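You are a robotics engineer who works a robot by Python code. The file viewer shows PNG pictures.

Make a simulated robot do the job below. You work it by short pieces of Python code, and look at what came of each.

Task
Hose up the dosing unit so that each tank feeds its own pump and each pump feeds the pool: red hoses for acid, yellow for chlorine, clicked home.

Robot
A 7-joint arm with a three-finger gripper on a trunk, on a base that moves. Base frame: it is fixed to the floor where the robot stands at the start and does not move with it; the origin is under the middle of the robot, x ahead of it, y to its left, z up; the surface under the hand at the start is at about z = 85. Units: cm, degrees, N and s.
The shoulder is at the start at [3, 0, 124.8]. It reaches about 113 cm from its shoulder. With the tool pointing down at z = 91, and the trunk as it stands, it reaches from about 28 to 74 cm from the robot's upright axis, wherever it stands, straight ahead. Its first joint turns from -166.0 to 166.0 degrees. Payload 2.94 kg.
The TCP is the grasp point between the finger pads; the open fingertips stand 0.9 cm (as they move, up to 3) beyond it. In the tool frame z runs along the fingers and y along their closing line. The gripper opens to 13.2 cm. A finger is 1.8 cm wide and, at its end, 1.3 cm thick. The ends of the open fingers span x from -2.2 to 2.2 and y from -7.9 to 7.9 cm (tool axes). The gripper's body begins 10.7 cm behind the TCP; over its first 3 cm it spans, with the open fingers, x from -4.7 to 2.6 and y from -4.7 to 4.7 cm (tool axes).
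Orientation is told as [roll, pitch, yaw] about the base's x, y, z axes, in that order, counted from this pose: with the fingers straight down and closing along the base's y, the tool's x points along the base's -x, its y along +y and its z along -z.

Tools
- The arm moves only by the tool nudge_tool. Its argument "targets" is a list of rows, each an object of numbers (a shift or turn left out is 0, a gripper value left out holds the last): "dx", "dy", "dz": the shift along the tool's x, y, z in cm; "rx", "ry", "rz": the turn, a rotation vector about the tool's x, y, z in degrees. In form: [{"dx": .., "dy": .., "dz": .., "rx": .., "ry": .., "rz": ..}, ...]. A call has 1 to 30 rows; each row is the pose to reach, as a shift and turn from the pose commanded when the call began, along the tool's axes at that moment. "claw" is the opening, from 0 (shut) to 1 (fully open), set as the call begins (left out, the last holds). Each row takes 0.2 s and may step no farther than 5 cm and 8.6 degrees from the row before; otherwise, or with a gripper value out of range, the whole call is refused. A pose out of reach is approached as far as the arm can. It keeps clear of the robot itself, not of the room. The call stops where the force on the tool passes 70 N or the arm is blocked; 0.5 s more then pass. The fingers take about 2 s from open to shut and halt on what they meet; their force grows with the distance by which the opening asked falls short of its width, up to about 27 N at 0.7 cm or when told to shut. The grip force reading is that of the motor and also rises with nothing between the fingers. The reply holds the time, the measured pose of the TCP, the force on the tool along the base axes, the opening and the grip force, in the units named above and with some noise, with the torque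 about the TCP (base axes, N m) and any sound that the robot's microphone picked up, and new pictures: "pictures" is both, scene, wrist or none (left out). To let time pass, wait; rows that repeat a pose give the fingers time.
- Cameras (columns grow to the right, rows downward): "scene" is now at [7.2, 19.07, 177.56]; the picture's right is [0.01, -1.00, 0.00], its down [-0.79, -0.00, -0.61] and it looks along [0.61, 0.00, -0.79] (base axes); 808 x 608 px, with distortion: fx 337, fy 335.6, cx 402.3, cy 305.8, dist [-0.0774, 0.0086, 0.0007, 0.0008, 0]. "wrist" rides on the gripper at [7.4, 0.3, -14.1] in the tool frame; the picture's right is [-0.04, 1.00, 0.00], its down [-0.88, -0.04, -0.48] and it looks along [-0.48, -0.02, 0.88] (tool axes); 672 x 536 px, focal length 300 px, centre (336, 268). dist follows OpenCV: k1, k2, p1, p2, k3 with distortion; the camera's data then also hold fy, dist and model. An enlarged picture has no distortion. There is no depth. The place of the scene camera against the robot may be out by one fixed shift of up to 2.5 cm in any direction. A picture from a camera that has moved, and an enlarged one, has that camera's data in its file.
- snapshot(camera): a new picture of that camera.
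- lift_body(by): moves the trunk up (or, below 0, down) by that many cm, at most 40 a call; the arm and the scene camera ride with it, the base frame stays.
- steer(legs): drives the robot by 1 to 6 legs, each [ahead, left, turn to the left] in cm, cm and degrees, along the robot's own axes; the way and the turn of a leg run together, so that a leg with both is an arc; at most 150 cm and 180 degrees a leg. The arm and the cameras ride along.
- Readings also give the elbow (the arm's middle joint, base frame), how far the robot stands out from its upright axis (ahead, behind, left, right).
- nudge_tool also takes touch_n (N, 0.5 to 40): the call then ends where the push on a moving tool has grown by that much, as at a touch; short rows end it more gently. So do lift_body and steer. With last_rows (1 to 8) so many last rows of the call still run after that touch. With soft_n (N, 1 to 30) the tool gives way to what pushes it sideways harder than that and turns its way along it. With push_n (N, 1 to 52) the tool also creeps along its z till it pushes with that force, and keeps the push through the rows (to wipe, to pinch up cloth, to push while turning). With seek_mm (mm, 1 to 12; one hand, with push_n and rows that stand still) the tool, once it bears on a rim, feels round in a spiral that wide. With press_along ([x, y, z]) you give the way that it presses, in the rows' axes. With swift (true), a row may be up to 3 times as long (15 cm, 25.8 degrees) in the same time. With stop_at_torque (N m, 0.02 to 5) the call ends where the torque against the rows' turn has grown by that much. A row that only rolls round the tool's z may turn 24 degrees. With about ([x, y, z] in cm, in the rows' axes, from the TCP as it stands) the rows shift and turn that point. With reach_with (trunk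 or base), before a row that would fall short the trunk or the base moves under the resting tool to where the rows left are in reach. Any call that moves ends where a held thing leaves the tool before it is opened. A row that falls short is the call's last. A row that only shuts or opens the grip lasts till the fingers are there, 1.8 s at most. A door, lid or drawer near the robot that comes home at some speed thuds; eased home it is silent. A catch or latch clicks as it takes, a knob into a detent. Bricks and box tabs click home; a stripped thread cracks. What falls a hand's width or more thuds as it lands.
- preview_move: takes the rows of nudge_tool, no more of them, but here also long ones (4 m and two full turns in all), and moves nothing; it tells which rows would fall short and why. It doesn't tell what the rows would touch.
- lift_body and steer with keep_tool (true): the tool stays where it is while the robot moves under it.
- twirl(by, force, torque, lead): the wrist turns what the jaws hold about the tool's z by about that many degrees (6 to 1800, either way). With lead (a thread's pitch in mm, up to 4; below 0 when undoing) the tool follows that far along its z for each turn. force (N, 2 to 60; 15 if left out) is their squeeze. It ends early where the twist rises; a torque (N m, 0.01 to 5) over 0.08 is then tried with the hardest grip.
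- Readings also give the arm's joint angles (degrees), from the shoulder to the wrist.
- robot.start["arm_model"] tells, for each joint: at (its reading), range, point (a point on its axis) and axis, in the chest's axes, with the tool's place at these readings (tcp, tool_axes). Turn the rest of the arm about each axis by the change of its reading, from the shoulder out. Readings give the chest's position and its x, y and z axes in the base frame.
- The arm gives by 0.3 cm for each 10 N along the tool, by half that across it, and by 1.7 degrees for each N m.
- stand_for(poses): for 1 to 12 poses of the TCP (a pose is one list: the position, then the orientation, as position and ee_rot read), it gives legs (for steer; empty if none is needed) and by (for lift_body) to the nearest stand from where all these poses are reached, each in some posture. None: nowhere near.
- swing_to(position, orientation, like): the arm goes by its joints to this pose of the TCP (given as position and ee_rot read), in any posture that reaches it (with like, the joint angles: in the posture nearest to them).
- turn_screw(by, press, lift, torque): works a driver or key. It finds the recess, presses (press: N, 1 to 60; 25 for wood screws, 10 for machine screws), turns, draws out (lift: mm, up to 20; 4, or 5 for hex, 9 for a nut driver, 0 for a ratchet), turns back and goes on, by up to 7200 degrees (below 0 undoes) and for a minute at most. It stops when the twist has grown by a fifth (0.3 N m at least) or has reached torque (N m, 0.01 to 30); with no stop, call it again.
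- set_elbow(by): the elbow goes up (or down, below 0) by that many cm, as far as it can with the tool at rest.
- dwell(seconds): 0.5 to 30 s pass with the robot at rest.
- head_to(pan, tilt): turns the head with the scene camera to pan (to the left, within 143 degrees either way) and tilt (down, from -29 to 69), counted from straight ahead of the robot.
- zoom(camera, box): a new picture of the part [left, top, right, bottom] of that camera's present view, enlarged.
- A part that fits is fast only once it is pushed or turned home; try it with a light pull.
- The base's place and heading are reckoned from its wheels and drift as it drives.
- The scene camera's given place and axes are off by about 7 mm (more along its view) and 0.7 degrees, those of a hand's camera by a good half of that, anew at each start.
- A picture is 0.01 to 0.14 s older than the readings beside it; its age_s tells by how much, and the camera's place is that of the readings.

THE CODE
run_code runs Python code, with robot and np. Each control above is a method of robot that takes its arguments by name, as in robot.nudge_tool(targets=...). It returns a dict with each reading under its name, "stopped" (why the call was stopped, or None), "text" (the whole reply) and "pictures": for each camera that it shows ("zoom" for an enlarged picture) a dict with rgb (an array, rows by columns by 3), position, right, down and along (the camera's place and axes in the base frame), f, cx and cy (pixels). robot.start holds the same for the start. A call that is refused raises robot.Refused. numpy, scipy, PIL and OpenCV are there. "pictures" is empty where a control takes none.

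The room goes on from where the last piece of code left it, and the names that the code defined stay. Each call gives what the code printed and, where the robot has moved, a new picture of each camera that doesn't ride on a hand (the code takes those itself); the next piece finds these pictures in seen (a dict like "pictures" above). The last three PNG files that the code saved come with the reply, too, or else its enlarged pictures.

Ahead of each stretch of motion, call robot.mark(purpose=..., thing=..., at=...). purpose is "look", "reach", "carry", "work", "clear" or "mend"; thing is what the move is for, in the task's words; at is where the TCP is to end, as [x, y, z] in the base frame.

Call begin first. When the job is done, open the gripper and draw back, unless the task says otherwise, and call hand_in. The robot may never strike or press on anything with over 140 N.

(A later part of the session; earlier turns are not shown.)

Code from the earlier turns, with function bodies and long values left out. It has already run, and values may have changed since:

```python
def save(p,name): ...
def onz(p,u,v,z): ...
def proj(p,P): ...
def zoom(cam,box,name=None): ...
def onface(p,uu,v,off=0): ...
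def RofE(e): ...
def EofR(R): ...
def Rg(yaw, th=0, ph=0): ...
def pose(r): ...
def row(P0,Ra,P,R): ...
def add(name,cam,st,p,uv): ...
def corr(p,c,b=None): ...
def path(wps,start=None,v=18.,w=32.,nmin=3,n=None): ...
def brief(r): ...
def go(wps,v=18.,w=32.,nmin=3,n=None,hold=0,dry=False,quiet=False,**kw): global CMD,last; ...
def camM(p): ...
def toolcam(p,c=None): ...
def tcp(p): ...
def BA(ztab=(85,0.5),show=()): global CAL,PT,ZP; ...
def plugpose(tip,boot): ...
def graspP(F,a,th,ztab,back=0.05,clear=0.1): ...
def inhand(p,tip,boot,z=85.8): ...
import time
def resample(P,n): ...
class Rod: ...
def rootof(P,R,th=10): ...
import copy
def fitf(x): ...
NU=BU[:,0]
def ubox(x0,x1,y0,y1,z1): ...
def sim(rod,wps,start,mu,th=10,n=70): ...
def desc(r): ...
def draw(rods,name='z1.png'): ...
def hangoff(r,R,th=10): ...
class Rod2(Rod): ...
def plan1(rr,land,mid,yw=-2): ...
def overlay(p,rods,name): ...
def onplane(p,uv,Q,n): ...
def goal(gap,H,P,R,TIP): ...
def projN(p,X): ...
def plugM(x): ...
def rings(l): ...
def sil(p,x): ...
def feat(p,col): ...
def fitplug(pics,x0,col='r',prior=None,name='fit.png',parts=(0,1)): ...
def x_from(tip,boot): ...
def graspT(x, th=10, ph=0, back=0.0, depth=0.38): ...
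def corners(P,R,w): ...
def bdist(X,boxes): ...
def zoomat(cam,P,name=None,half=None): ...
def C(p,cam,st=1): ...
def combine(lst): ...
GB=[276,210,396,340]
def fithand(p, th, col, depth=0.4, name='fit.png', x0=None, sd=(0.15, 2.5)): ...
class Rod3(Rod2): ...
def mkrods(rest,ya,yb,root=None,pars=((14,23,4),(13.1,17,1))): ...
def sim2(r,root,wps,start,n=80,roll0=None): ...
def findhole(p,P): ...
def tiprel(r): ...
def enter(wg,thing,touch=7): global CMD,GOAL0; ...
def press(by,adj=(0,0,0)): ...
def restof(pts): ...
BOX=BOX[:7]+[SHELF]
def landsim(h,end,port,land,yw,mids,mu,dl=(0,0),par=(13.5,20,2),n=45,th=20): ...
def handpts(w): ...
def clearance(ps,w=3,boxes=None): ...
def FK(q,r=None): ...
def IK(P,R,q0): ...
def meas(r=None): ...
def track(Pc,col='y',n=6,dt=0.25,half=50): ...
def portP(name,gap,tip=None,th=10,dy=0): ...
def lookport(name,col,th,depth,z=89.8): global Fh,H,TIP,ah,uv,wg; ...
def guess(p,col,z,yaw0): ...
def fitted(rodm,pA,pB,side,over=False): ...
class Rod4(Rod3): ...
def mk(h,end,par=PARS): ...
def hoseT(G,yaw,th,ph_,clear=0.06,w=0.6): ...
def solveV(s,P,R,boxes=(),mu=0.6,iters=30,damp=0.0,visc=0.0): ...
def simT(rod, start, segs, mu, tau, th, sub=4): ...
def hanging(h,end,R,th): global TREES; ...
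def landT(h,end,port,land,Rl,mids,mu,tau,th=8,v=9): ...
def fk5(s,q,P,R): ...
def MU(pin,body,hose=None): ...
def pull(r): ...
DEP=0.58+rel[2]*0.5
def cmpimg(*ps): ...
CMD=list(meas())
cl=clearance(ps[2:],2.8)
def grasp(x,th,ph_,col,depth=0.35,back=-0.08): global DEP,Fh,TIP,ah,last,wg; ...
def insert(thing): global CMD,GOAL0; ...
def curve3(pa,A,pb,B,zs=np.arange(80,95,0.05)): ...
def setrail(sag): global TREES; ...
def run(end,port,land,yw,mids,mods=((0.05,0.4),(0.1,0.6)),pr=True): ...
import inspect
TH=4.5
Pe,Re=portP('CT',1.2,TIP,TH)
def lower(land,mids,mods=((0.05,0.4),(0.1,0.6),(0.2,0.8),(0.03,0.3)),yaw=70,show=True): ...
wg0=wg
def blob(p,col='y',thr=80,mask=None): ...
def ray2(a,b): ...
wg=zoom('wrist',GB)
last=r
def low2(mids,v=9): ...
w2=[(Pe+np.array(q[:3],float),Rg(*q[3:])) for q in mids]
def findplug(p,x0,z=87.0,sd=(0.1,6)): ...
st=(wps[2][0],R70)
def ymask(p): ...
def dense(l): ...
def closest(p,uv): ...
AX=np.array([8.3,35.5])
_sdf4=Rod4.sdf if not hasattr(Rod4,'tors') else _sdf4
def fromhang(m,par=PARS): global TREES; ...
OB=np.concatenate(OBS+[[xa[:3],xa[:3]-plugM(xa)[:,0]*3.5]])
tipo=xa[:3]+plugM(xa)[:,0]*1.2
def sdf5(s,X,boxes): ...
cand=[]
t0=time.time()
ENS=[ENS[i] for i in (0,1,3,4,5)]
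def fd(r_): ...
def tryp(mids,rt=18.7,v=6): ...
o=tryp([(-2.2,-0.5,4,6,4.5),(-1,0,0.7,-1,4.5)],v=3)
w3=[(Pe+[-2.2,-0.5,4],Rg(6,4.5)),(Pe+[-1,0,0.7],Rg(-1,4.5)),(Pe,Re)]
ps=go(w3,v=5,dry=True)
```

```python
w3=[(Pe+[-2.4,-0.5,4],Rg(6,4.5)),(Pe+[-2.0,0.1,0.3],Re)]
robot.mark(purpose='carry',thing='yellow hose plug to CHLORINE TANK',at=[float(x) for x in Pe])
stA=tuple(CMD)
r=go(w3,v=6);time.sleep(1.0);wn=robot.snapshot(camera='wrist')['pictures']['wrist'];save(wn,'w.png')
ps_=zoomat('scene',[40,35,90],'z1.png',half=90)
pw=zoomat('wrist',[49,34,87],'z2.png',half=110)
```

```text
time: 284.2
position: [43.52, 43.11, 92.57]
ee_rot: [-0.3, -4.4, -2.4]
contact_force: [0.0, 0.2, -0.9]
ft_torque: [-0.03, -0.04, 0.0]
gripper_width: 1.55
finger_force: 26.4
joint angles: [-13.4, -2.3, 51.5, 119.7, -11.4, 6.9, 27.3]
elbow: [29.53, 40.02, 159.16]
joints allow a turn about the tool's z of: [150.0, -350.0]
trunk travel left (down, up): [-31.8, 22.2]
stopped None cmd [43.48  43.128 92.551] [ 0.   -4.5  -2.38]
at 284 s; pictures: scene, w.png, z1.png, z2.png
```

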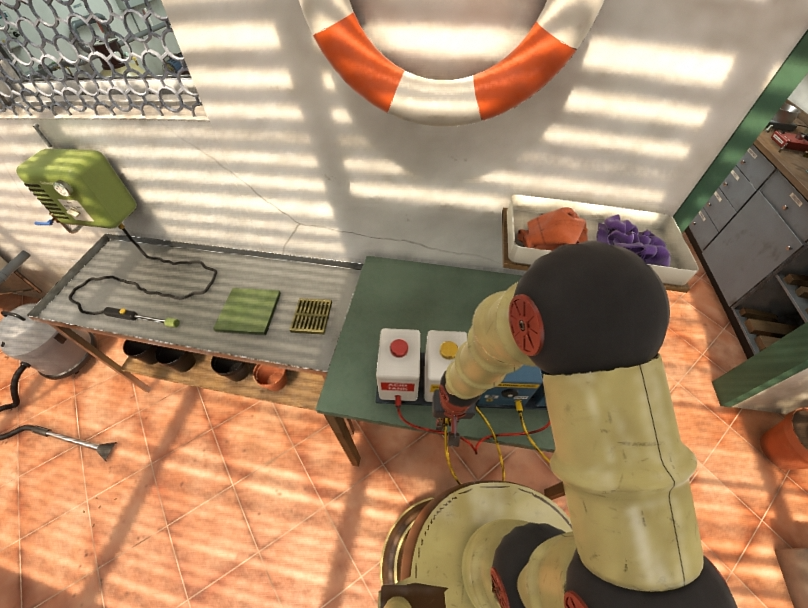

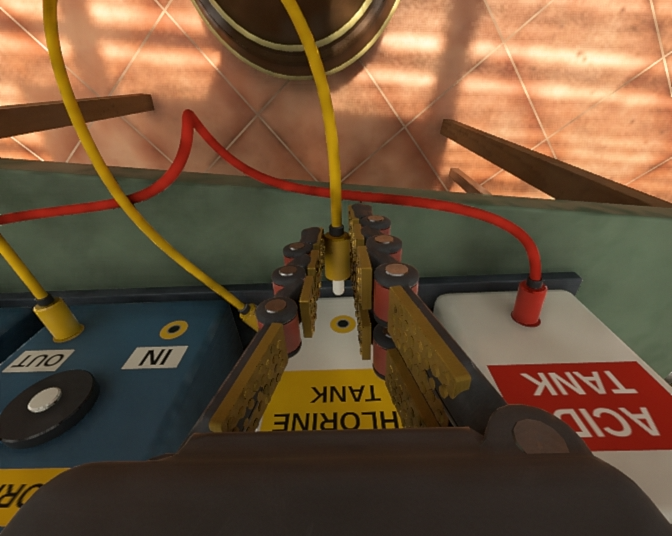

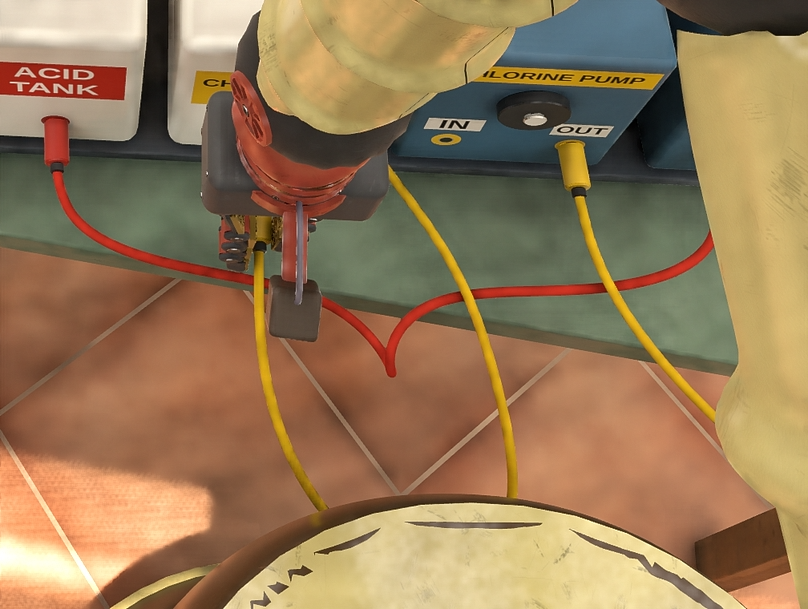

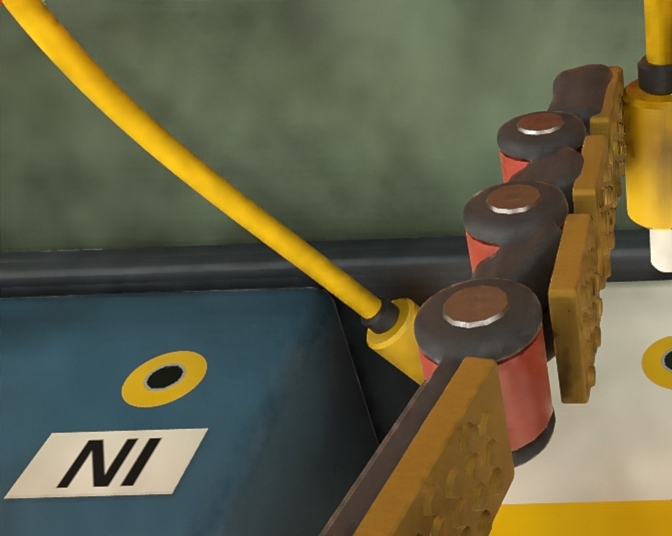

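```python
wc2=C(wn,'w')
wline=[[(244,308),(210,281),(170,251),(135,217),(105,175),(80,125),(62,75),(52,30),(50,0)],[(336,225),(335,180),(330,125),(318,70),(303,30),(289,0)]]
sline=[[(392,175),(425,222),(455,272),(478,325),(495,380),(507,430),(512,470),(512,497)],[(260,255),(261,310),(266,380),(280,435),(300,478),(322,508)]]
OBS2=[]
for wl_,sl_ in zip(wline,sline):
    D=dense(sl_);pts=[]
    for uv in dense(wl_)[::14]:
        zs=np.arange(80,94,0.1);Ps=np.array([onz(wc2,*uv,z) for z in zs]);d=np.array([np.linalg.norm(D-proj(ps_,P_),axis=1).min() for P_ in Ps]);j=d.argmin()
        if d[j]<2: pts.append(Ps[j])
    print(np.array(pts).round(1).tolist());OBS2.append(np.array(pts))
boot=onz(pw,378,312,87.6);print('boot',boot)
OB2=np.concatenate([OBS2[0][2:],[boot]*4]+[OBS2[1][-4:]])
cand2=[];t0=time.time()
for par in [(15.5,23,3),(17,23,2),(17,23,0.8)]:
  for rt in (19.4,17):
    for tau in (0.25,):
      for m in [(0.05,0.25,0.35),(0.1,0.4,0.5),(0.1,0.3,0.7)]:
        r0_=fromhang(m,par);r0_.rt=rt
        r1,trk,_=simT(r0_,st,[(w2,dict(v=9)),0.6,(w3,dict(v=6)),0.6],MU(*m),tau,TH)
        e=np.sqrt(np.mean([np.linalg.norm(r1.X-o,axis=1).min()**2 for o in OB2]));cand2.append((e,par,tau,m,r1))
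        print(par,rt,tau,m,'err %.1f'%e,fd(r1),(r1.X[-7]-boot).round(1),r1.X[r1.X[:,0].argmin()].round(0))
print(time.time()-t0)
```

```text
[[47.4, 33.1, 87.5], [45.8, 32.4, 87.9], [44.3, 31.8, 88.4], [43.0, 31.3, 88.6], [41.8, 30.7, 88.6], [40.6, 30.4, 88.6], [39.4, 30.0, 88.4], [38.2, 29.6, 88.1], [36.9, 29.3, 87.8], [35.8, 28.9, 87.2], [34.6, 28.6, 86.6], [33.6, 28.4, 86.1], [32.5, 28.2, 85.4], [31.6, 28.1, 84.9], [30.9, 28.1, 84.4], [30.2, 28.1, 84.0]]
[[42.3, 43.1, 90.0], [40.8, 43.2, 90.5], [39.7, 43.2, 90.3], [38.6, 43.2, 89.8], [37.3, 43.2, 89.8], [36.3, 43.1, 88.9], [35.2, 42.9, 87.9], [34.3, 42.6, 87.7], [33.4, 42.3, 86.8], [32.7, 42.1, 86.4], [32.1, 41.8, 86.5]]
boot [50.001 34.956 87.6  ]
(15.5, 23, 3) 19.4 0.25 (0.05, 0.25, 0.35) err 3.7 [50.4 34.4 87.2 y11 p9] [-2.9 -1.1 -1. ] [25. 36. 75.]
(15.5, 23, 3) 19.4 0.25 (0.1, 0.4, 0.5) err 3.3 [52.1 35.6 87.2 y16 p7] [-1.1 -0.3 -0.8] [26. 35. 77.]
(15.5, 23, 3) 19.4 0.25 (0.1, 0.3, 0.7) err 3.2 [52.4 35.9 87.2 y17 p6] [-0.8  0.  -0.8] [26. 35. 77.]
(15.5, 23, 3) 17 0.25 (0.05, 0.25, 0.35) err 4.0 [49.0 33.2 87.0 y4 p11] [-4.3 -1.9 -1.2] [24. 38. 75.]
(15.5, 23, 3) 17 0.25 (0.1, 0.4, 0.5) err 3.3 [52.0 35.6 87.2 y16 p7] [-1.2 -0.3 -0.8] [26. 36. 77.]
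(15.5, 23, 3) 17 0.25 (0.1, 0.3, 0.7) err 3.2 [52.4 35.9 87.2 y16 p6] [-0.8 -0.  -0.8] [26. 35. 77.]
(17, 23, 2) 19.4 0.25 (0.05, 0.25, 0.35) err 3.2 [51.6 35.4 87.3 y17 p8] [-1.6 -0.5 -0.8] [26. 35. 77.]
(17, 23, 2) 19.4 0.25 (0.1, 0.4, 0.5) err 2.8 [52.7 36.1 87.2 y21 p6] [-0.4 -0.1 -0.8] [26. 33. 78.]
(17, 23, 2) 19.4 0.25 (0.1, 0.3, 0.7) err 2.7 [53.0 36.3 87.1 y21 p5] [-0.1  0.1 -0.8] [26. 33. 79.]
(17, 23, 2) 17 0.25 (0.05, 0.25, 0.35) err 4.1 [48.3 32.9 87.0 y0 p13] [-5.  -2.1 -1.3] [23. 39. 76.]
(17, 23, 2) 17 0.25 (0.1, 0.4, 0.5) err 5.4 [45.4 32.2 87.7 y-16 p28] [-7.4 -1.9 -1.5] [24. 44. 73.]
(17, 23, 2) 17 0.25 (0.1, 0.3, 0.7) err 3.6 [50.5 35.2 87.2 y11 p10] [-2.8 -0.4 -1. ] [24. 35. 77.]
(17, 23, 0.8) 19.4 0.25 (0.05, 0.25, 0.35) err 3.4 [51.3 35.5 87.3 y15 p9] [-1.9 -0.4 -0.8] [26. 36. 76.]
(17, 23, 0.8) 19.4 0.25 (0.1, 0.4, 0.5) err 3.0 [52.5 36.0 87.2 y19 p7] [-0.6 -0.1 -0.8] [26. 34. 78.]
(17, 23, 0.8) 19.4 0.25 (0.1, 0.3, 0.7) err 3.0 [52.6 36.1 87.2 y19 p7] [-0.5  0.1 -0.8] [26. 34. 78.]
(17, 23, 0.8) 17 0.25 (0.05, 0.25, 0.35) err 5.8 [44.2 31.9 87.8 y-23 p36] [-8.3 -2.  -1.7] [25. 46. 73.]
(17, 23, 0.8) 17 0.25 (0.1, 0.4, 0.5) err 3.8 [50.1 34.8 87.2 y10 p10] [-3.2 -0.7 -1.1] [24. 36. 76.]
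(17, 23, 0.8) 17 0.25 (0.1, 0.3, 0.7) err 3.5 [51.0 35.5 87.3 y13 p9] [-2.2 -0.2 -0.9] [24. 37. 77.]
44.63537788391113
at 284 s; pictures: none, as the robot has not moved
```

```python
for yaw_,th_ in ((0,15),(20,15),(-20,28),(10,10)):
    print(yaw_,th_,robot.preview_move(targets=[row(*CMD,np.array([45,32.5,89.5]),Rg(yaw_,th_))])['text'],IK(np.array([45,32.5,89.5]),Rg(yaw_,th_),last['joint angles']))
t0=time.time()
for par in [(17,23,4),(19,23,2),(19,35,1),(21,35,2)]:
  for rt in (19.4,17):
    for tau in (0.15,):
      for m in [(0.1,0.3,0.6),(0.1,0.3,1.0)]:
        r0_=fromhang(m,par);r0_.rt=rt
        r1,trk,_=simT(r0_,st,[(w2,dict(v=9)),0.6],MU(*m),tau,TH);s1=fd(r1)
        r1,trk,_=simT(r1,stA,[(w3,dict(v=6)),0.6],MU(*m),tau,TH)
        e=np.sqrt(np.mean([np.linalg.norm(r1.X-o,axis=1).min()**2 for o in OB2]));cand2.append((e,par,tau,m,r1))
        print(par,rt,tau,m,'err %.1f'%e,s1,fd(r1),(r1.X[-7]-boot).round(1),r1.X[r1.X[:,0].argmin()].round(0))
print(time.time()-t0)
```

```text
0 15 every row is in reach (array([  7.5,   5.1,  51.5, 123.2,  -7.7, -14.8,   0.4]), 0.0)
20 15 every row is in reach (array([ 12.2,   5.3,  51.5, 122.1, -34.7, -14.1,   2.8]), 0.0)
-20 28 every row is in reach (array([ -2. ,  10.2,  51.5, 128.9,  16.6, -37.9,   6.6]), 0.0)
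10 10 every row is in reach (array([  8.5,   4.8,  51.5, 119.9, -29.6,  -6.5,  11.4]), 0.0)
(17, 23, 4) 19.4 0.15 (0.1, 0.3, 0.6) err 2.7 [54.6 35.8 86.9 y23 p-11] [52.6 36.1 87.2 y22 p6] [-0.5 -0.1 -0.8] [26. 33. 78.]
(17, 23, 4) 19.4 0.15 (0.1, 0.3, 1.0) err 1.6 [56.0 36.3 86.9 y18 p-12] [55.1 36.3 86.9 y20 p-10] [ 2.   0.2 -0.1] [27. 32. 84.]
(17, 23, 4) 17 0.15 (0.1, 0.3, 0.6) err 3.8 [54.4 35.6 86.9 y23 p-12] [49.4 34.0 87.0 y6 p10] [-3.9 -1.3 -1.2] [23. 37. 76.]
(17, 23, 4) 17 0.15 (0.1, 0.3, 1.0) err 1.7 [56.0 36.3 86.9 y18 p-12] [55.0 36.3 86.9 y21 p-10] [ 2.   0.2 -0.1] [26. 32. 85.]
(19, 23, 2) 19.4 0.15 (0.1, 0.3, 0.6) err 3.3 [54.1 35.8 86.9 y29 p-9] [53.7 36.1 86.9 y31 p-8] [ 0.9 -0.5 -0.2] [26. 28. 87.]
(19, 23, 2) 19.4 0.15 (0.1, 0.3, 1.0) err 3.6 [54.5 36.2 86.9 y26 p-10] [54.3 36.2 86.9 y27 p-8] [ 1.4 -0.2 -0.3] [26. 27. 89.]
(19, 23, 2) 17 0.15 (0.1, 0.3, 0.6) err 2.9 [52.9 34.7 86.9 y21 p-12] [50.7 34.5 87.2 y14 p9] [-2.5 -1.2 -0.9] [24. 36. 79.]
(19, 23, 2) 17 0.15 (0.1, 0.3, 1.0) err 3.2 [54.1 36.2 86.9 y24 p-11] [50.6 35.2 87.2 y14 p10] [-2.6 -0.5 -0.9] [24. 37. 78.]
(19, 35, 1) 19.4 0.15 (0.1, 0.3, 0.6) err 3.1 [54.5 35.9 86.8 y26 p-9] [54.2 36.1 86.8 y29 p-8] [ 1.3 -0.5 -0.3] [26. 28. 87.]
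(19, 35, 1) 19.4 0.15 (0.1, 0.3, 1.0) err 4.0 [54.5 36.2 86.8 y25 p-9] [54.3 36.2 86.8 y27 p-7] [ 1.4 -0.2 -0.4] [27. 27. 91.]
(19, 35, 1) 17 0.15 (0.1, 0.3, 0.6) err 4.4 [54.0 35.7 86.9 y22 p-11] [48.9 34.3 86.9 y3 p12] [-4.3 -0.8 -1.3] [23. 39. 76.]
(19, 35, 1) 17 0.15 (0.1, 0.3, 1.0) err 3.4 [54.6 36.1 86.9 y21 p-11] [50.8 35.6 87.2 y13 p9] [-2.4 -0.2 -1. ] [24. 37. 78.]
(21, 35, 2) 19.4 0.15 (0.1, 0.3, 0.6) err 4.5 [52.8 35.1 86.8 y33 p-9] [53.2 35.6 86.8 y33 p-7] [ 0.4 -1.2 -0.4] [26. 27. 91.]
(21, 35, 2) 19.4 0.15 (0.1, 0.3, 1.0) err 4.8 [52.7 35.0 86.8 y32 p-10] [53.0 35.5 86.8 y33 p-7] [ 0.2 -1.3 -0.4] [26. 27. 93.]
(21, 35, 2) 17 0.15 (0.1, 0.3, 0.6) err 3.1 [52.4 34.8 86.9 y24 p-11] [52.2 35.0 86.8 y25 p-10] [-0.8 -1.4 -0.2] [24. 29. 89.]
(21, 35, 2) 17 0.15 (0.1, 0.3, 1.0) err 3.3 [52.5 34.9 86.8 y23 p-11] [52.3 35.3 86.8 y25 p-10] [-0.7 -1.1 -0.2] [24. 29. 90.]
41.56158232688904
at 284 s; pictures: scene
```

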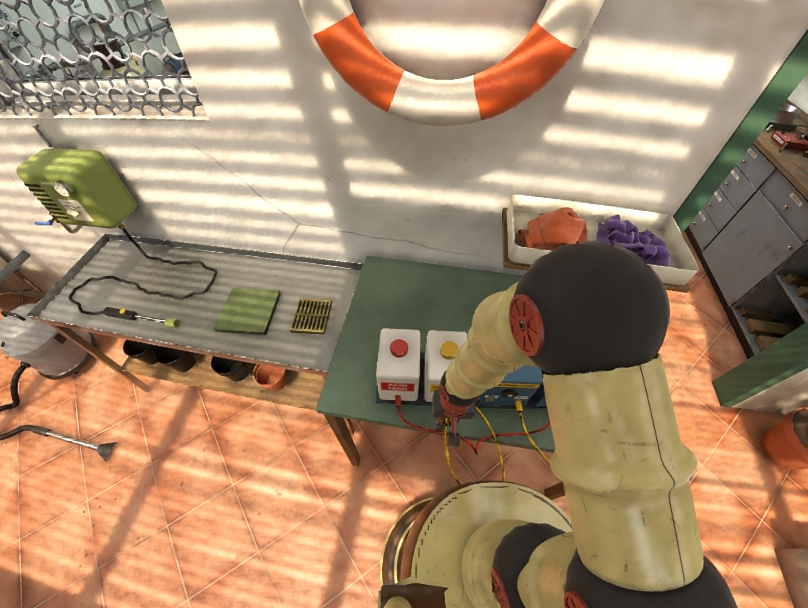

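```python
sel=sorted([c for c in cand2 if abs((c[4].X[-7]-boot)[0])<2.1],key=lambda c:c[0])[:9]
for d in (2.5,4,5.5):
    print('back',d)
    for e,par,tau,m,r_ in sel:
        r1=copy.deepcopy(r_);cur=tuple(CMD)
        for k in range(1,7):
            AX[0]=8.3-d*k/6;r1,_,cur=simT(r1,cur,[([(CMD[0]+[-d*k/6,0,0],CMD[1])],dict(n=1))],MU(*m),tau,TH)
        r1,_,cur=simT(r1,cur,[1],MU(*m),tau,TH)
        r2,_,cur=simT(r1,cur,[([(Pe+NU*2.6,Re)],dict(v=3)),1],MU(*m),tau,TH);r2,_,_=simT(r2,cur,[1],MU(*m),0,TH)
        print('  ',par,r_.rt,m,fd(r_),fd(r1),fd(r2))
AX[0]=8.3
```

```text
back 2.5
   (17, 23, 4) 19.4 (0.1, 0.3, 1.0) [55.1 36.3 86.9 y20 p-10] [54.8 36.3 86.9 y20 p-10] [54.6 36.1 86.9 y24 p-11]
   (17, 23, 4) 17 (0.1, 0.3, 1.0) [55.0 36.3 86.9 y21 p-10] [54.8 36.3 86.9 y20 p-10] [54.6 36.1 86.9 y24 p-11]
   (17, 23, 2) 19.4 (0.1, 0.3, 0.7) [53.0 36.3 87.1 y21 p5] [49.6 35.5 87.0 y13 p9] [49.3 33.3 87.0 y-2 p11]
   (17, 23, 4) 19.4 (0.1, 0.3, 0.6) [52.6 36.1 87.2 y22 p6] [48.6 34.9 86.9 y8 p11] [47.6 31.5 87.3 y-20 p15]
   (17, 23, 2) 19.4 (0.1, 0.4, 0.5) [52.7 36.1 87.2 y21 p6] [47.9 34.8 87.3 y5 p16] [46.6 31.8 87.7 y-23 p21]
   (17, 23, 0.8) 19.4 (0.1, 0.4, 0.5) [52.5 36.0 87.2 y19 p7] [48.6 35.0 87.5 y7 p15] [47.7 31.8 87.6 y-20 p18]
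   (17, 23, 0.8) 19.4 (0.1, 0.3, 0.7) [52.6 36.1 87.2 y19 p7] [50.3 35.9 87.1 y15 p10] [50.3 33.7 87.2 y1 p11]
   (21, 35, 2) 17 (0.1, 0.3, 0.6) [52.2 35.0 86.8 y25 p-10] [50.6 34.4 86.9 y20 p-12] [50.6 33.8 86.9 y16 p-13]
   (19, 35, 1) 19.4 (0.1, 0.3, 0.6) [54.2 36.1 86.8 y29 p-8] [52.2 35.5 86.9 y26 p-11] [52.4 34.6 86.9 y22 p-11]
back 4
   (17, 23, 4) 19.4 (0.1, 0.3, 1.0) [55.1 36.3 86.9 y20 p-10] [54.6 36.3 86.9 y20 p-11] [54.4 36.1 86.9 y24 p-11]
   (17, 23, 4) 17 (0.1, 0.3, 1.0) [55.0 36.3 86.9 y21 p-10] [54.6 36.3 86.9 y20 p-11] [54.4 36.1 86.9 y24 p-11]
   (17, 23, 2) 19.4 (0.1, 0.3, 0.7) [53.0 36.3 87.1 y21 p5] [48.1 35.0 87.5 y9 p16] [47.1 31.6 87.6 y-22 p19]
   (17, 23, 4) 19.4 (0.1, 0.3, 0.6) [52.6 36.1 87.2 y22 p6] [44.6 33.8 87.1 y-5 p28] [43.3 32.3 87.1 y-32 p34]
   (17, 23, 2) 19.4 (0.1, 0.4, 0.5) [52.7 36.1 87.2 y21 p6] [44.1 33.9 87.1 y-8 p32] [43.2 32.6 87.2 y-33 p37]
   (17, 23, 0.8) 19.4 (0.1, 0.4, 0.5) [52.5 36.0 87.2 y19 p7] [45.4 34.2 88.0 y-6 p32] [43.7 32.5 87.7 y-35 p38]
   (17, 23, 0.8) 19.4 (0.1, 0.3, 0.7) [52.6 36.1 87.2 y19 p7] [48.4 35.3 87.8 y9 p18] [47.5 31.9 87.7 y-20 p19]
   (21, 35, 2) 17 (0.1, 0.3, 0.6) [52.2 35.0 86.8 y25 p-10] [49.6 33.9 87.6 y17 p-10] [49.4 33.0 87.6 y11 p-11]
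   (19, 35, 1) 19.4 (0.1, 0.3, 0.6) [54.2 36.1 86.8 y29 p-8] [51.1 35.0 86.9 y24 p-12] [51.2 34.1 86.9 y19 p-12]
back 5.5
   (17, 23, 4) 19.4 (0.1, 0.3, 1.0) [55.1 36.3 86.9 y20 p-10] [54.4 36.3 86.9 y20 p-11] [54.2 36.0 86.9 y24 p-11]
   (17, 23, 4) 17 (0.1, 0.3, 1.0) [55.0 36.3 86.9 y21 p-10] [54.4 36.3 86.9 y20 p-11] [54.2 36.0 86.9 y24 p-11]
   (17, 23, 2) 19.4 (0.1, 0.3, 0.7) [53.0 36.3 87.1 y21 p5] [44.9 34.3 87.4 y-2 p30] [43.6 32.6 87.2 y-32 p34]
   (17, 23, 4) 19.4 (0.1, 0.3, 0.6) [52.6 36.1 87.2 y22 p6] [39.0 30.8 79.3 y-27 p23] [31.7 37.5 44.5 y-100 p-68]
   (17, 23, 2) 19.4 (0.1, 0.4, 0.5) [52.7 36.1 87.2 y21 p6] [43.0 34.0 87.0 y-8 p37] [42.7 32.2 87.2 y-35 p40]
   (17, 23, 0.8) 19.4 (0.1, 0.4, 0.5) [52.5 36.0 87.2 y19 p7] [43.1 34.2 87.2 y-13 p41] [42.6 33.2 87.3 y-38 p45]
   (17, 23, 0.8) 19.4 (0.1, 0.3, 0.7) [52.6 36.1 87.2 y19 p7] [45.5 34.5 88.1 y-3 p33] [43.7 32.7 87.7 y-35 p38]
   (21, 35, 2) 17 (0.1, 0.3, 0.6) [52.2 35.0 86.8 y25 p-10] [43.0 31.1 90.7 y-3 p28] [33.0 35.9 49.7 y-74 p-60]
   (19, 35, 1) 19.4 (0.1, 0.3, 0.6) [54.2 36.1 86.8 y29 p-8] [50.1 34.8 87.0 y23 p-13] [50.4 33.7 86.9 y17 p-13]
at 284 s; pictures: none, as the robot has not moved
```

```python
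robot.mark(purpose='carry',thing='yellow hose plug to CHLORINE TANK',at=[float(x) for x in Pe])
r=go([(Pe,Re)],v=3)
lookport('CT','y',TH,DEP);save(wg,'z1.png');cmpimg(wg0,wg)
```

```text
time: 285.5
position: [45.56, 42.84, 92.28]
ee_rot: [-0.2, -4.3, -2.4]
contact_force: [0.1, -0.2, -0.4]
ft_torque: [0.0, -0.01, 0.02]
gripper_width: 1.55
finger_force: 26.9
joint angles: [-12.3, 0.6, 50.0, 117.6, -9.7, 7.7, 24.5]
elbow: [30.82, 40.1, 158.37]
joints allow a turn about the tool's z of: [150.0, -350.0]
trunk travel left (down, up): [-31.8, 22.2]
stopped None cmd [45.48  43.028 92.251] [ 0.   -4.5  -2.38]
plug [ 2.443 -0.044 -2.482 -0.7    0.359] rms 0.65 108
nominal front 2.43
hole px [363.533 390.663] pred [363.077 395.143] size [0.8 0.5]
H [50.405 42.781 89.8  ] map [50.516 42.765 89.781] tip [49.339 42.578 89.758] axis [ 1.    -0.015  0.004]
at 286 s; pictures: scene, fit.png, z1.png, cmp.png
```

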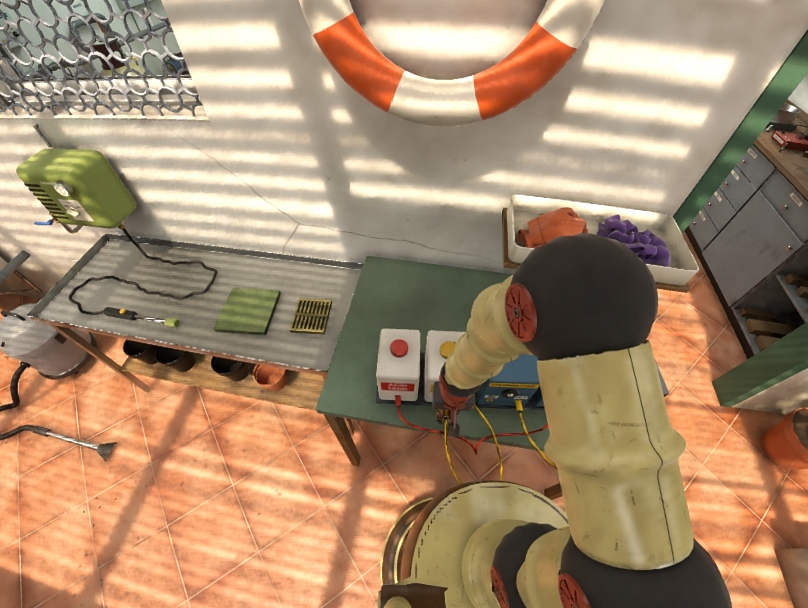

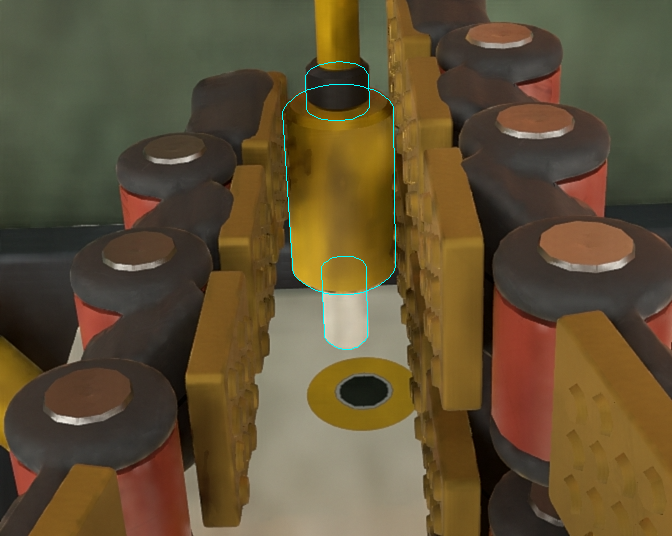

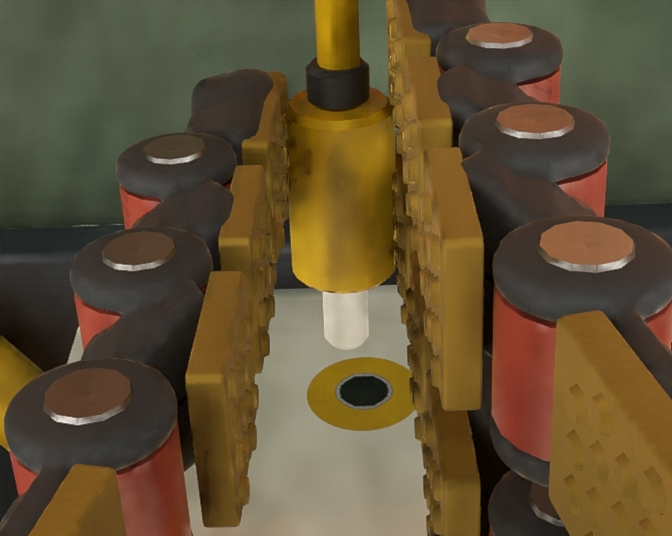

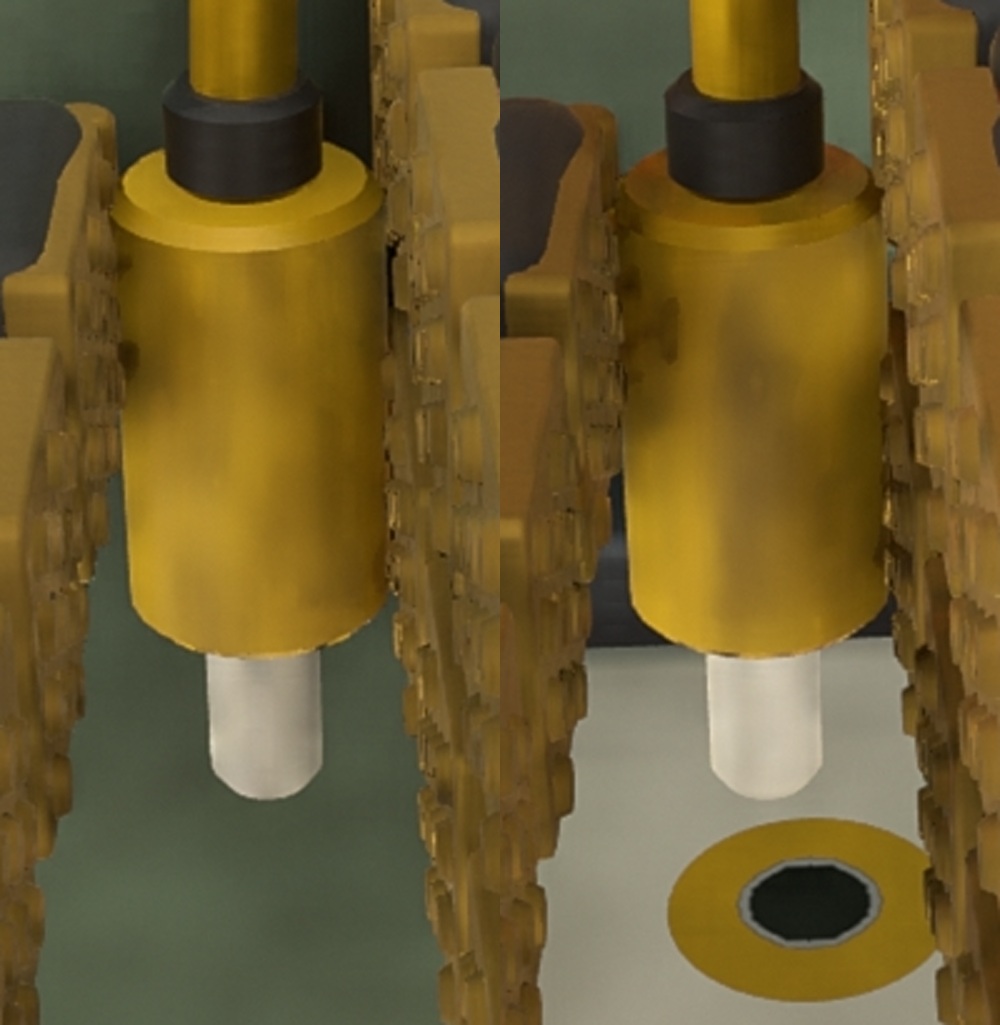

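```python
cl=clearance([(Pe+NU*2.4,Re)],1.6,BOX[1:]);print(cl);assert cl[0][0]>0.1
r=insert('yellow hose plug into CHLORINE TANK')
```

```text
((np.float64(0.1), 0, array([-1.3 ,  1.85,  0.3 ,  1.1 ])), np.float64(0.09))
Traceback (most recent call last):
  File "code146", line 1, in <module>
    cl=clearance([(Pe+NU*2.4,Re)],1.6,BOX[1:]);print(cl);assert cl[0][0]>0.1
                                                                ^^^^^^^^^^^^
AssertionError
at 286 s; pictures: none, as the robot has not moved
```

```python
r=insert('yellow hose plug into CHLORINE TANK')
```

```text
None [-11.6, 1.3, -0.7] [0.05, 0.3, 0.08] False
tip rel hole [ 1.01  0.12 -0.06]
snap False
at 288 s; pictures: scene, z1.png, cmp.png
```

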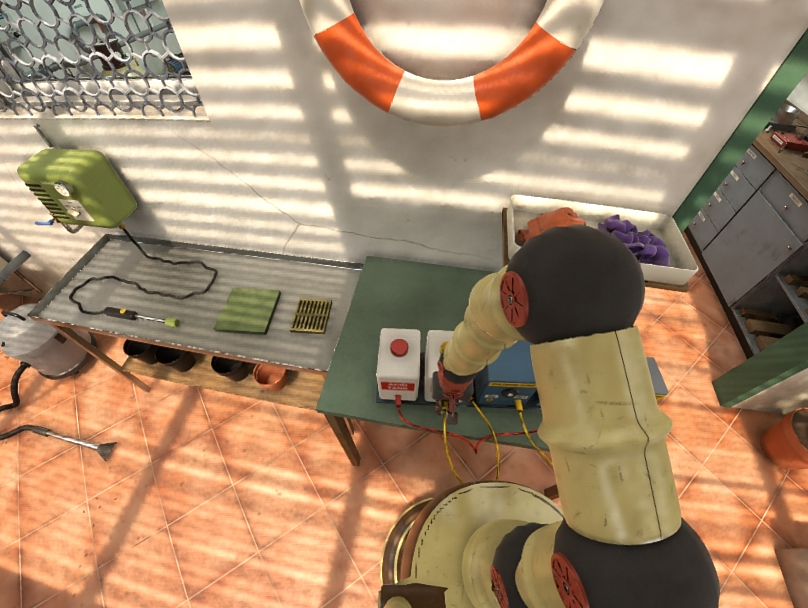

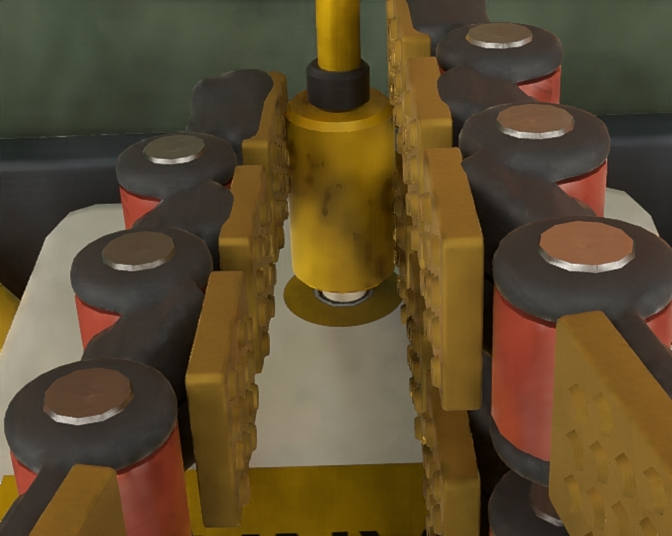

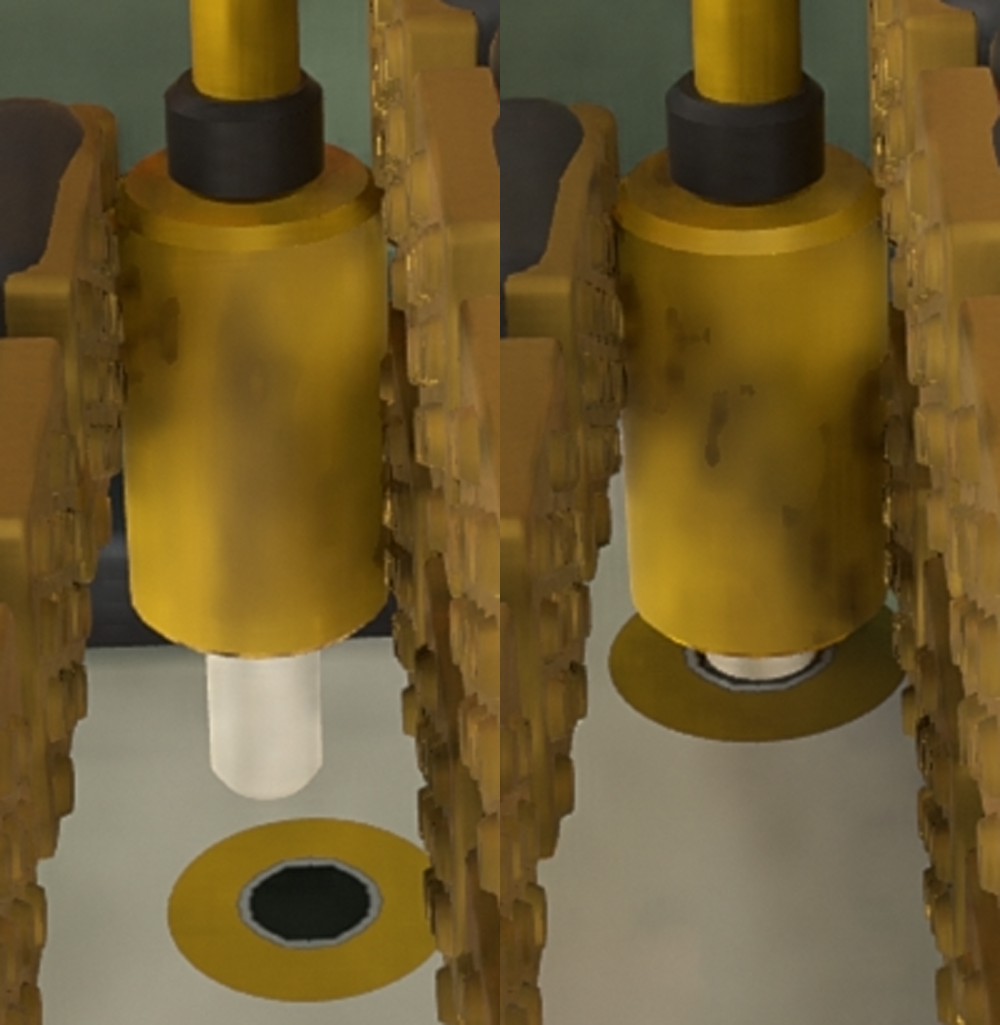

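```python
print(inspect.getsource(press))
Z=np.array([0,0,1.])
r=press(0.6,Z*0.16*0.6);print(r['text']);wn=zoom('wrist',GB,'z1.png');cmpimg(wg,wn)
```

```text
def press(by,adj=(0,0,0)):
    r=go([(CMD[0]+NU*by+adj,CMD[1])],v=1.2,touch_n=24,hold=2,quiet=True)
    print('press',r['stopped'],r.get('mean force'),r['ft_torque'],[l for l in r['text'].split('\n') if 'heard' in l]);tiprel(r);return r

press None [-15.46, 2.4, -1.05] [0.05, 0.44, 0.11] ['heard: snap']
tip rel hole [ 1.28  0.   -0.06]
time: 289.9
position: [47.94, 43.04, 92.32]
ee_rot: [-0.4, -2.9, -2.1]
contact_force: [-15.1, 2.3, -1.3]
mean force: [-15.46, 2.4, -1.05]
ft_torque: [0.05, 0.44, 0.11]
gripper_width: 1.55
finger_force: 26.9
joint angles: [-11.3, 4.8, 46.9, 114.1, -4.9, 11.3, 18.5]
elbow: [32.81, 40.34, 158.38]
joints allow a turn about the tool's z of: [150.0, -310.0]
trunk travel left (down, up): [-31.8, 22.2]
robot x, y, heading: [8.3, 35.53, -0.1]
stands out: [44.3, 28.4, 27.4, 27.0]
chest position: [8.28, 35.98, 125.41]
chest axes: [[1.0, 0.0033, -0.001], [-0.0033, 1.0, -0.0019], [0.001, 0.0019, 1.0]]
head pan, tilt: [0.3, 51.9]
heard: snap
at 290 s; pictures: scene, z1.png, cmp.png
```

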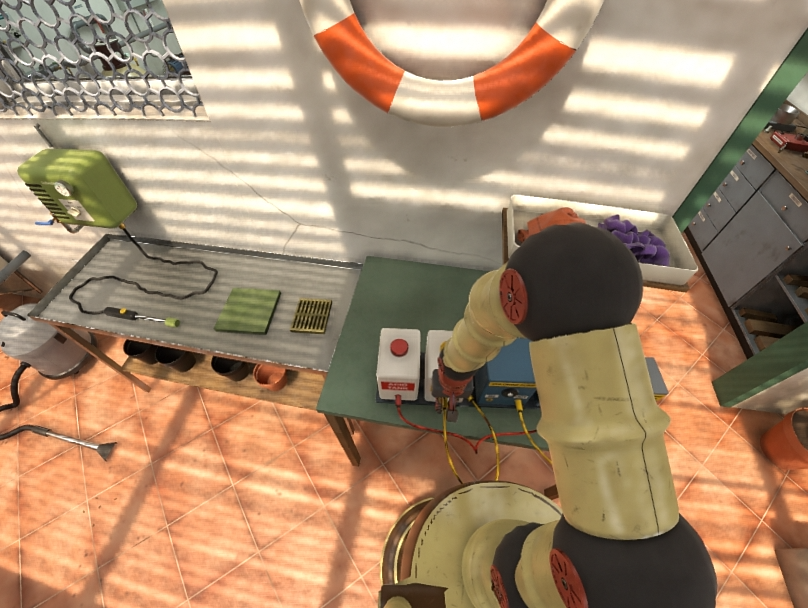

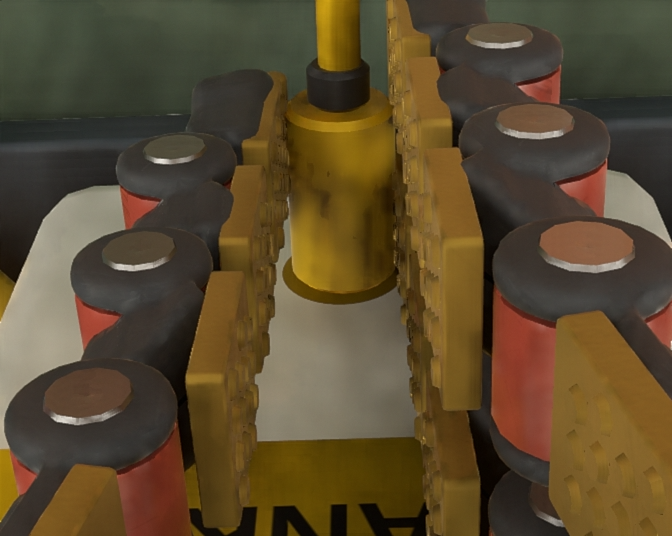

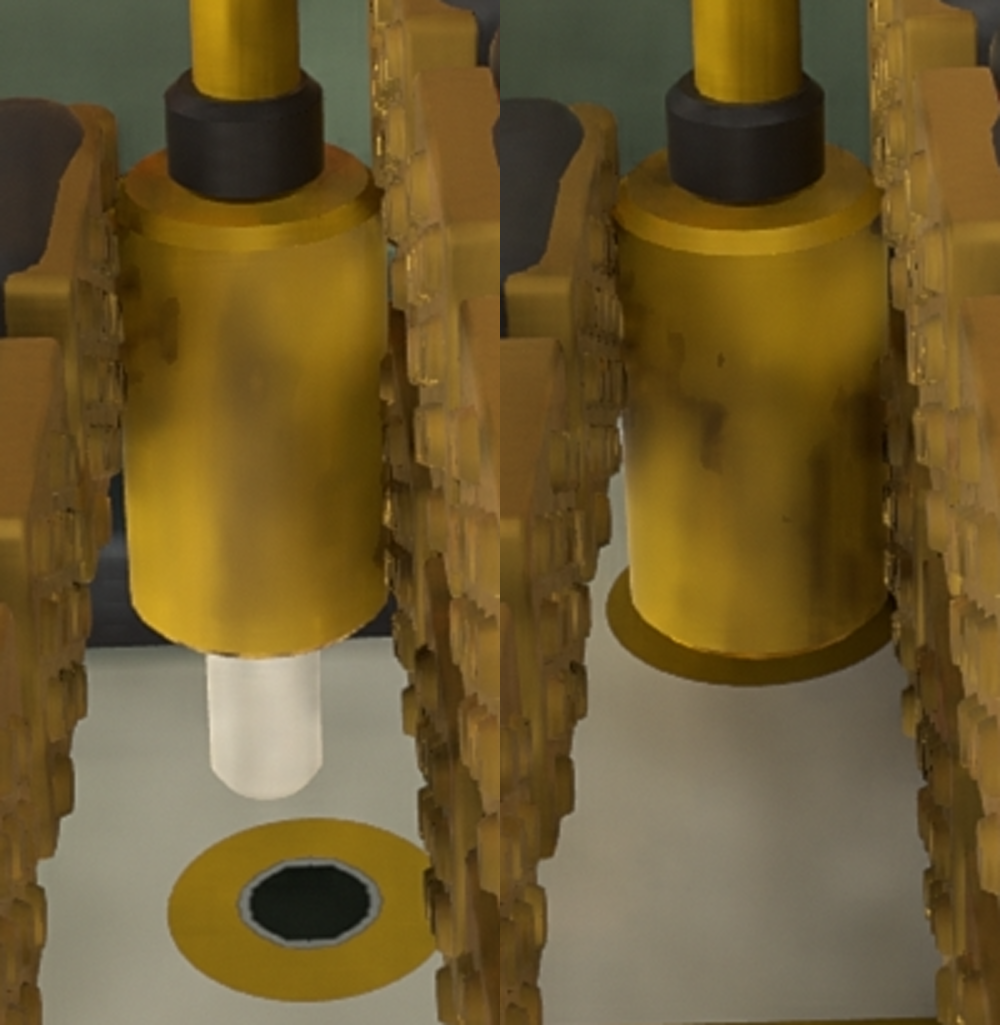

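```python
by=1.25
r=go([(CMD[0]-NU*by-Z*0.13*by,CMD[1])],v=2,hold=3,quiet=True);print('pull',r.get('mean force'),[l for l in r['text'].split('\n') if 'heard' in l]);tiprel(r);wn2=zoom('wrist',GB);cmpimg(wn,wn2);save(r['w'],'w.png')
ps_=zoomat('scene',[46,34,88],'z1.png',half=50)
```

```text
pull [5.17, -1.61, -5.04] []
tip rel hole [1.27 0.03 0.16]
at 292 s; pictures: scene, cmp.png, w.png, z1.png
```

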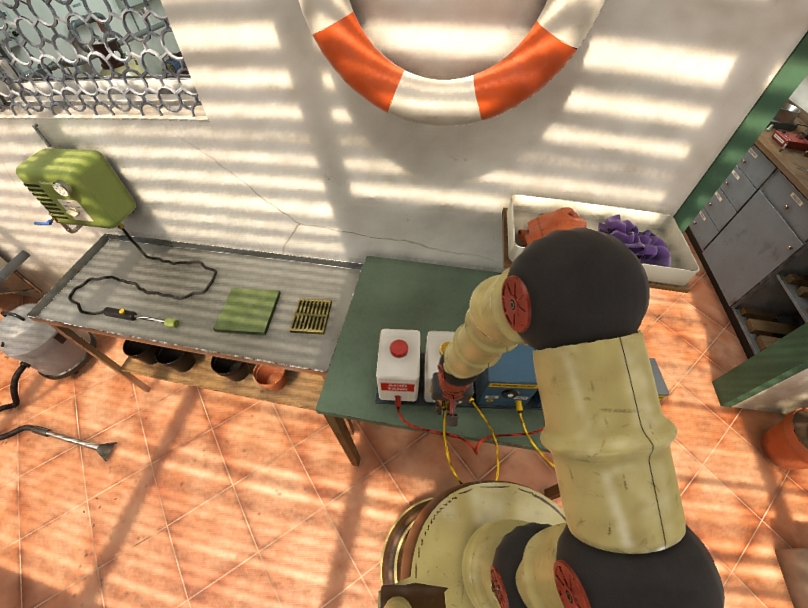

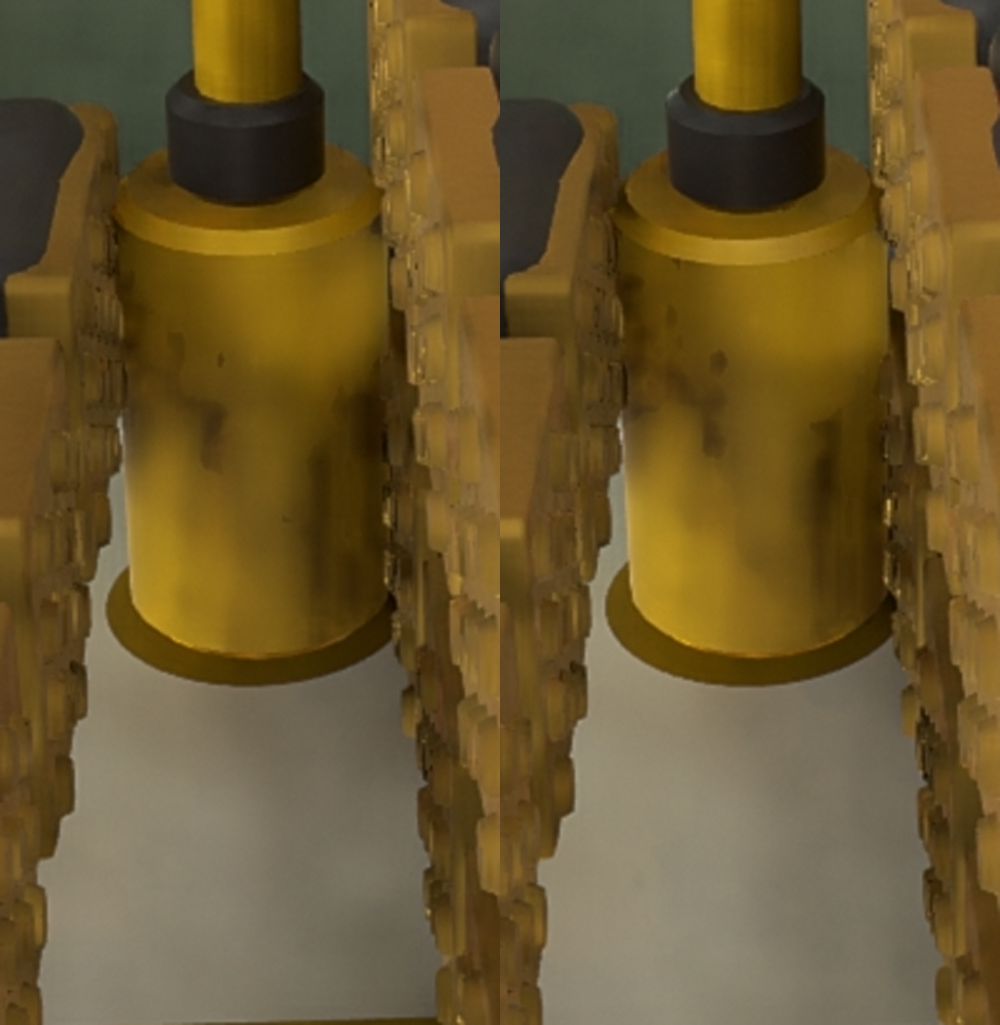

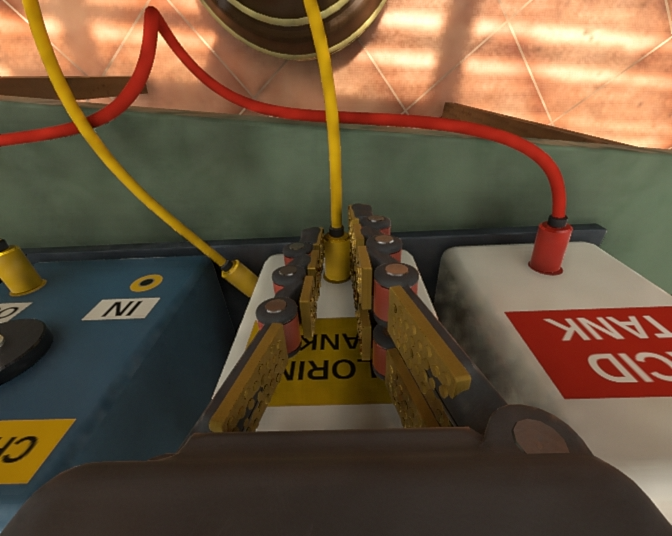

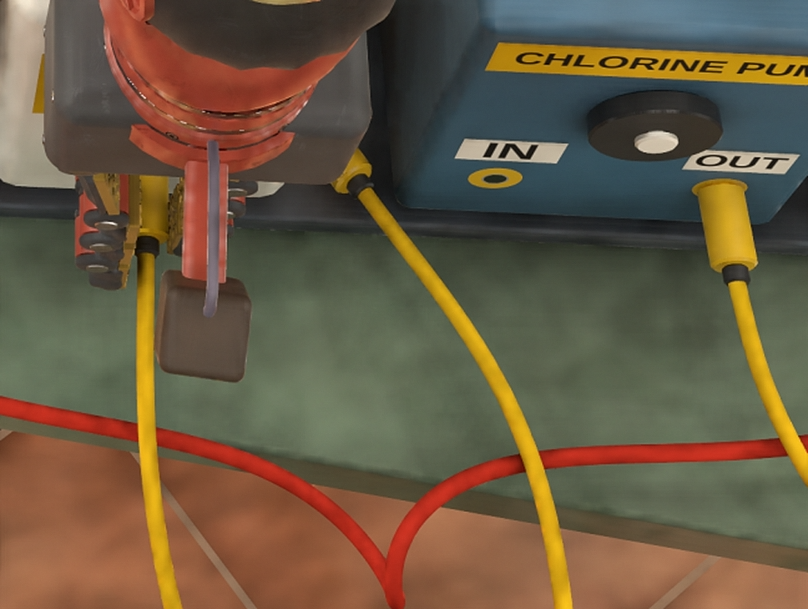

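```python
robot.mark(purpose='clear',thing='yellow hose plug in CHLORINE TANK',at=[float(x) for x in CMD[0]])
r=robot.nudge_tool(targets=[{}],claw=0.2);last=r;print(r['gripper_width'],r['contact_force'],[l for l in r['text'].split('\n') if 'heard' in l],r['joint angles'])
pw=zoomat('wrist',[47.5,33.5,87.7],'z2.png',half=125)
ps_=zoomat('scene',[47,33,88],'z1.png',half=35)
zoom('wrist',GB,'z3.png');
```

```text
2.63 [-0.5, -0.7, -0.1] [] [-11.7, 3.2, 48.4, 114.9, -8.1, 9.3, 22.3]
at 294 s; pictures: scene, z2.png, z1.png, z3.png
```

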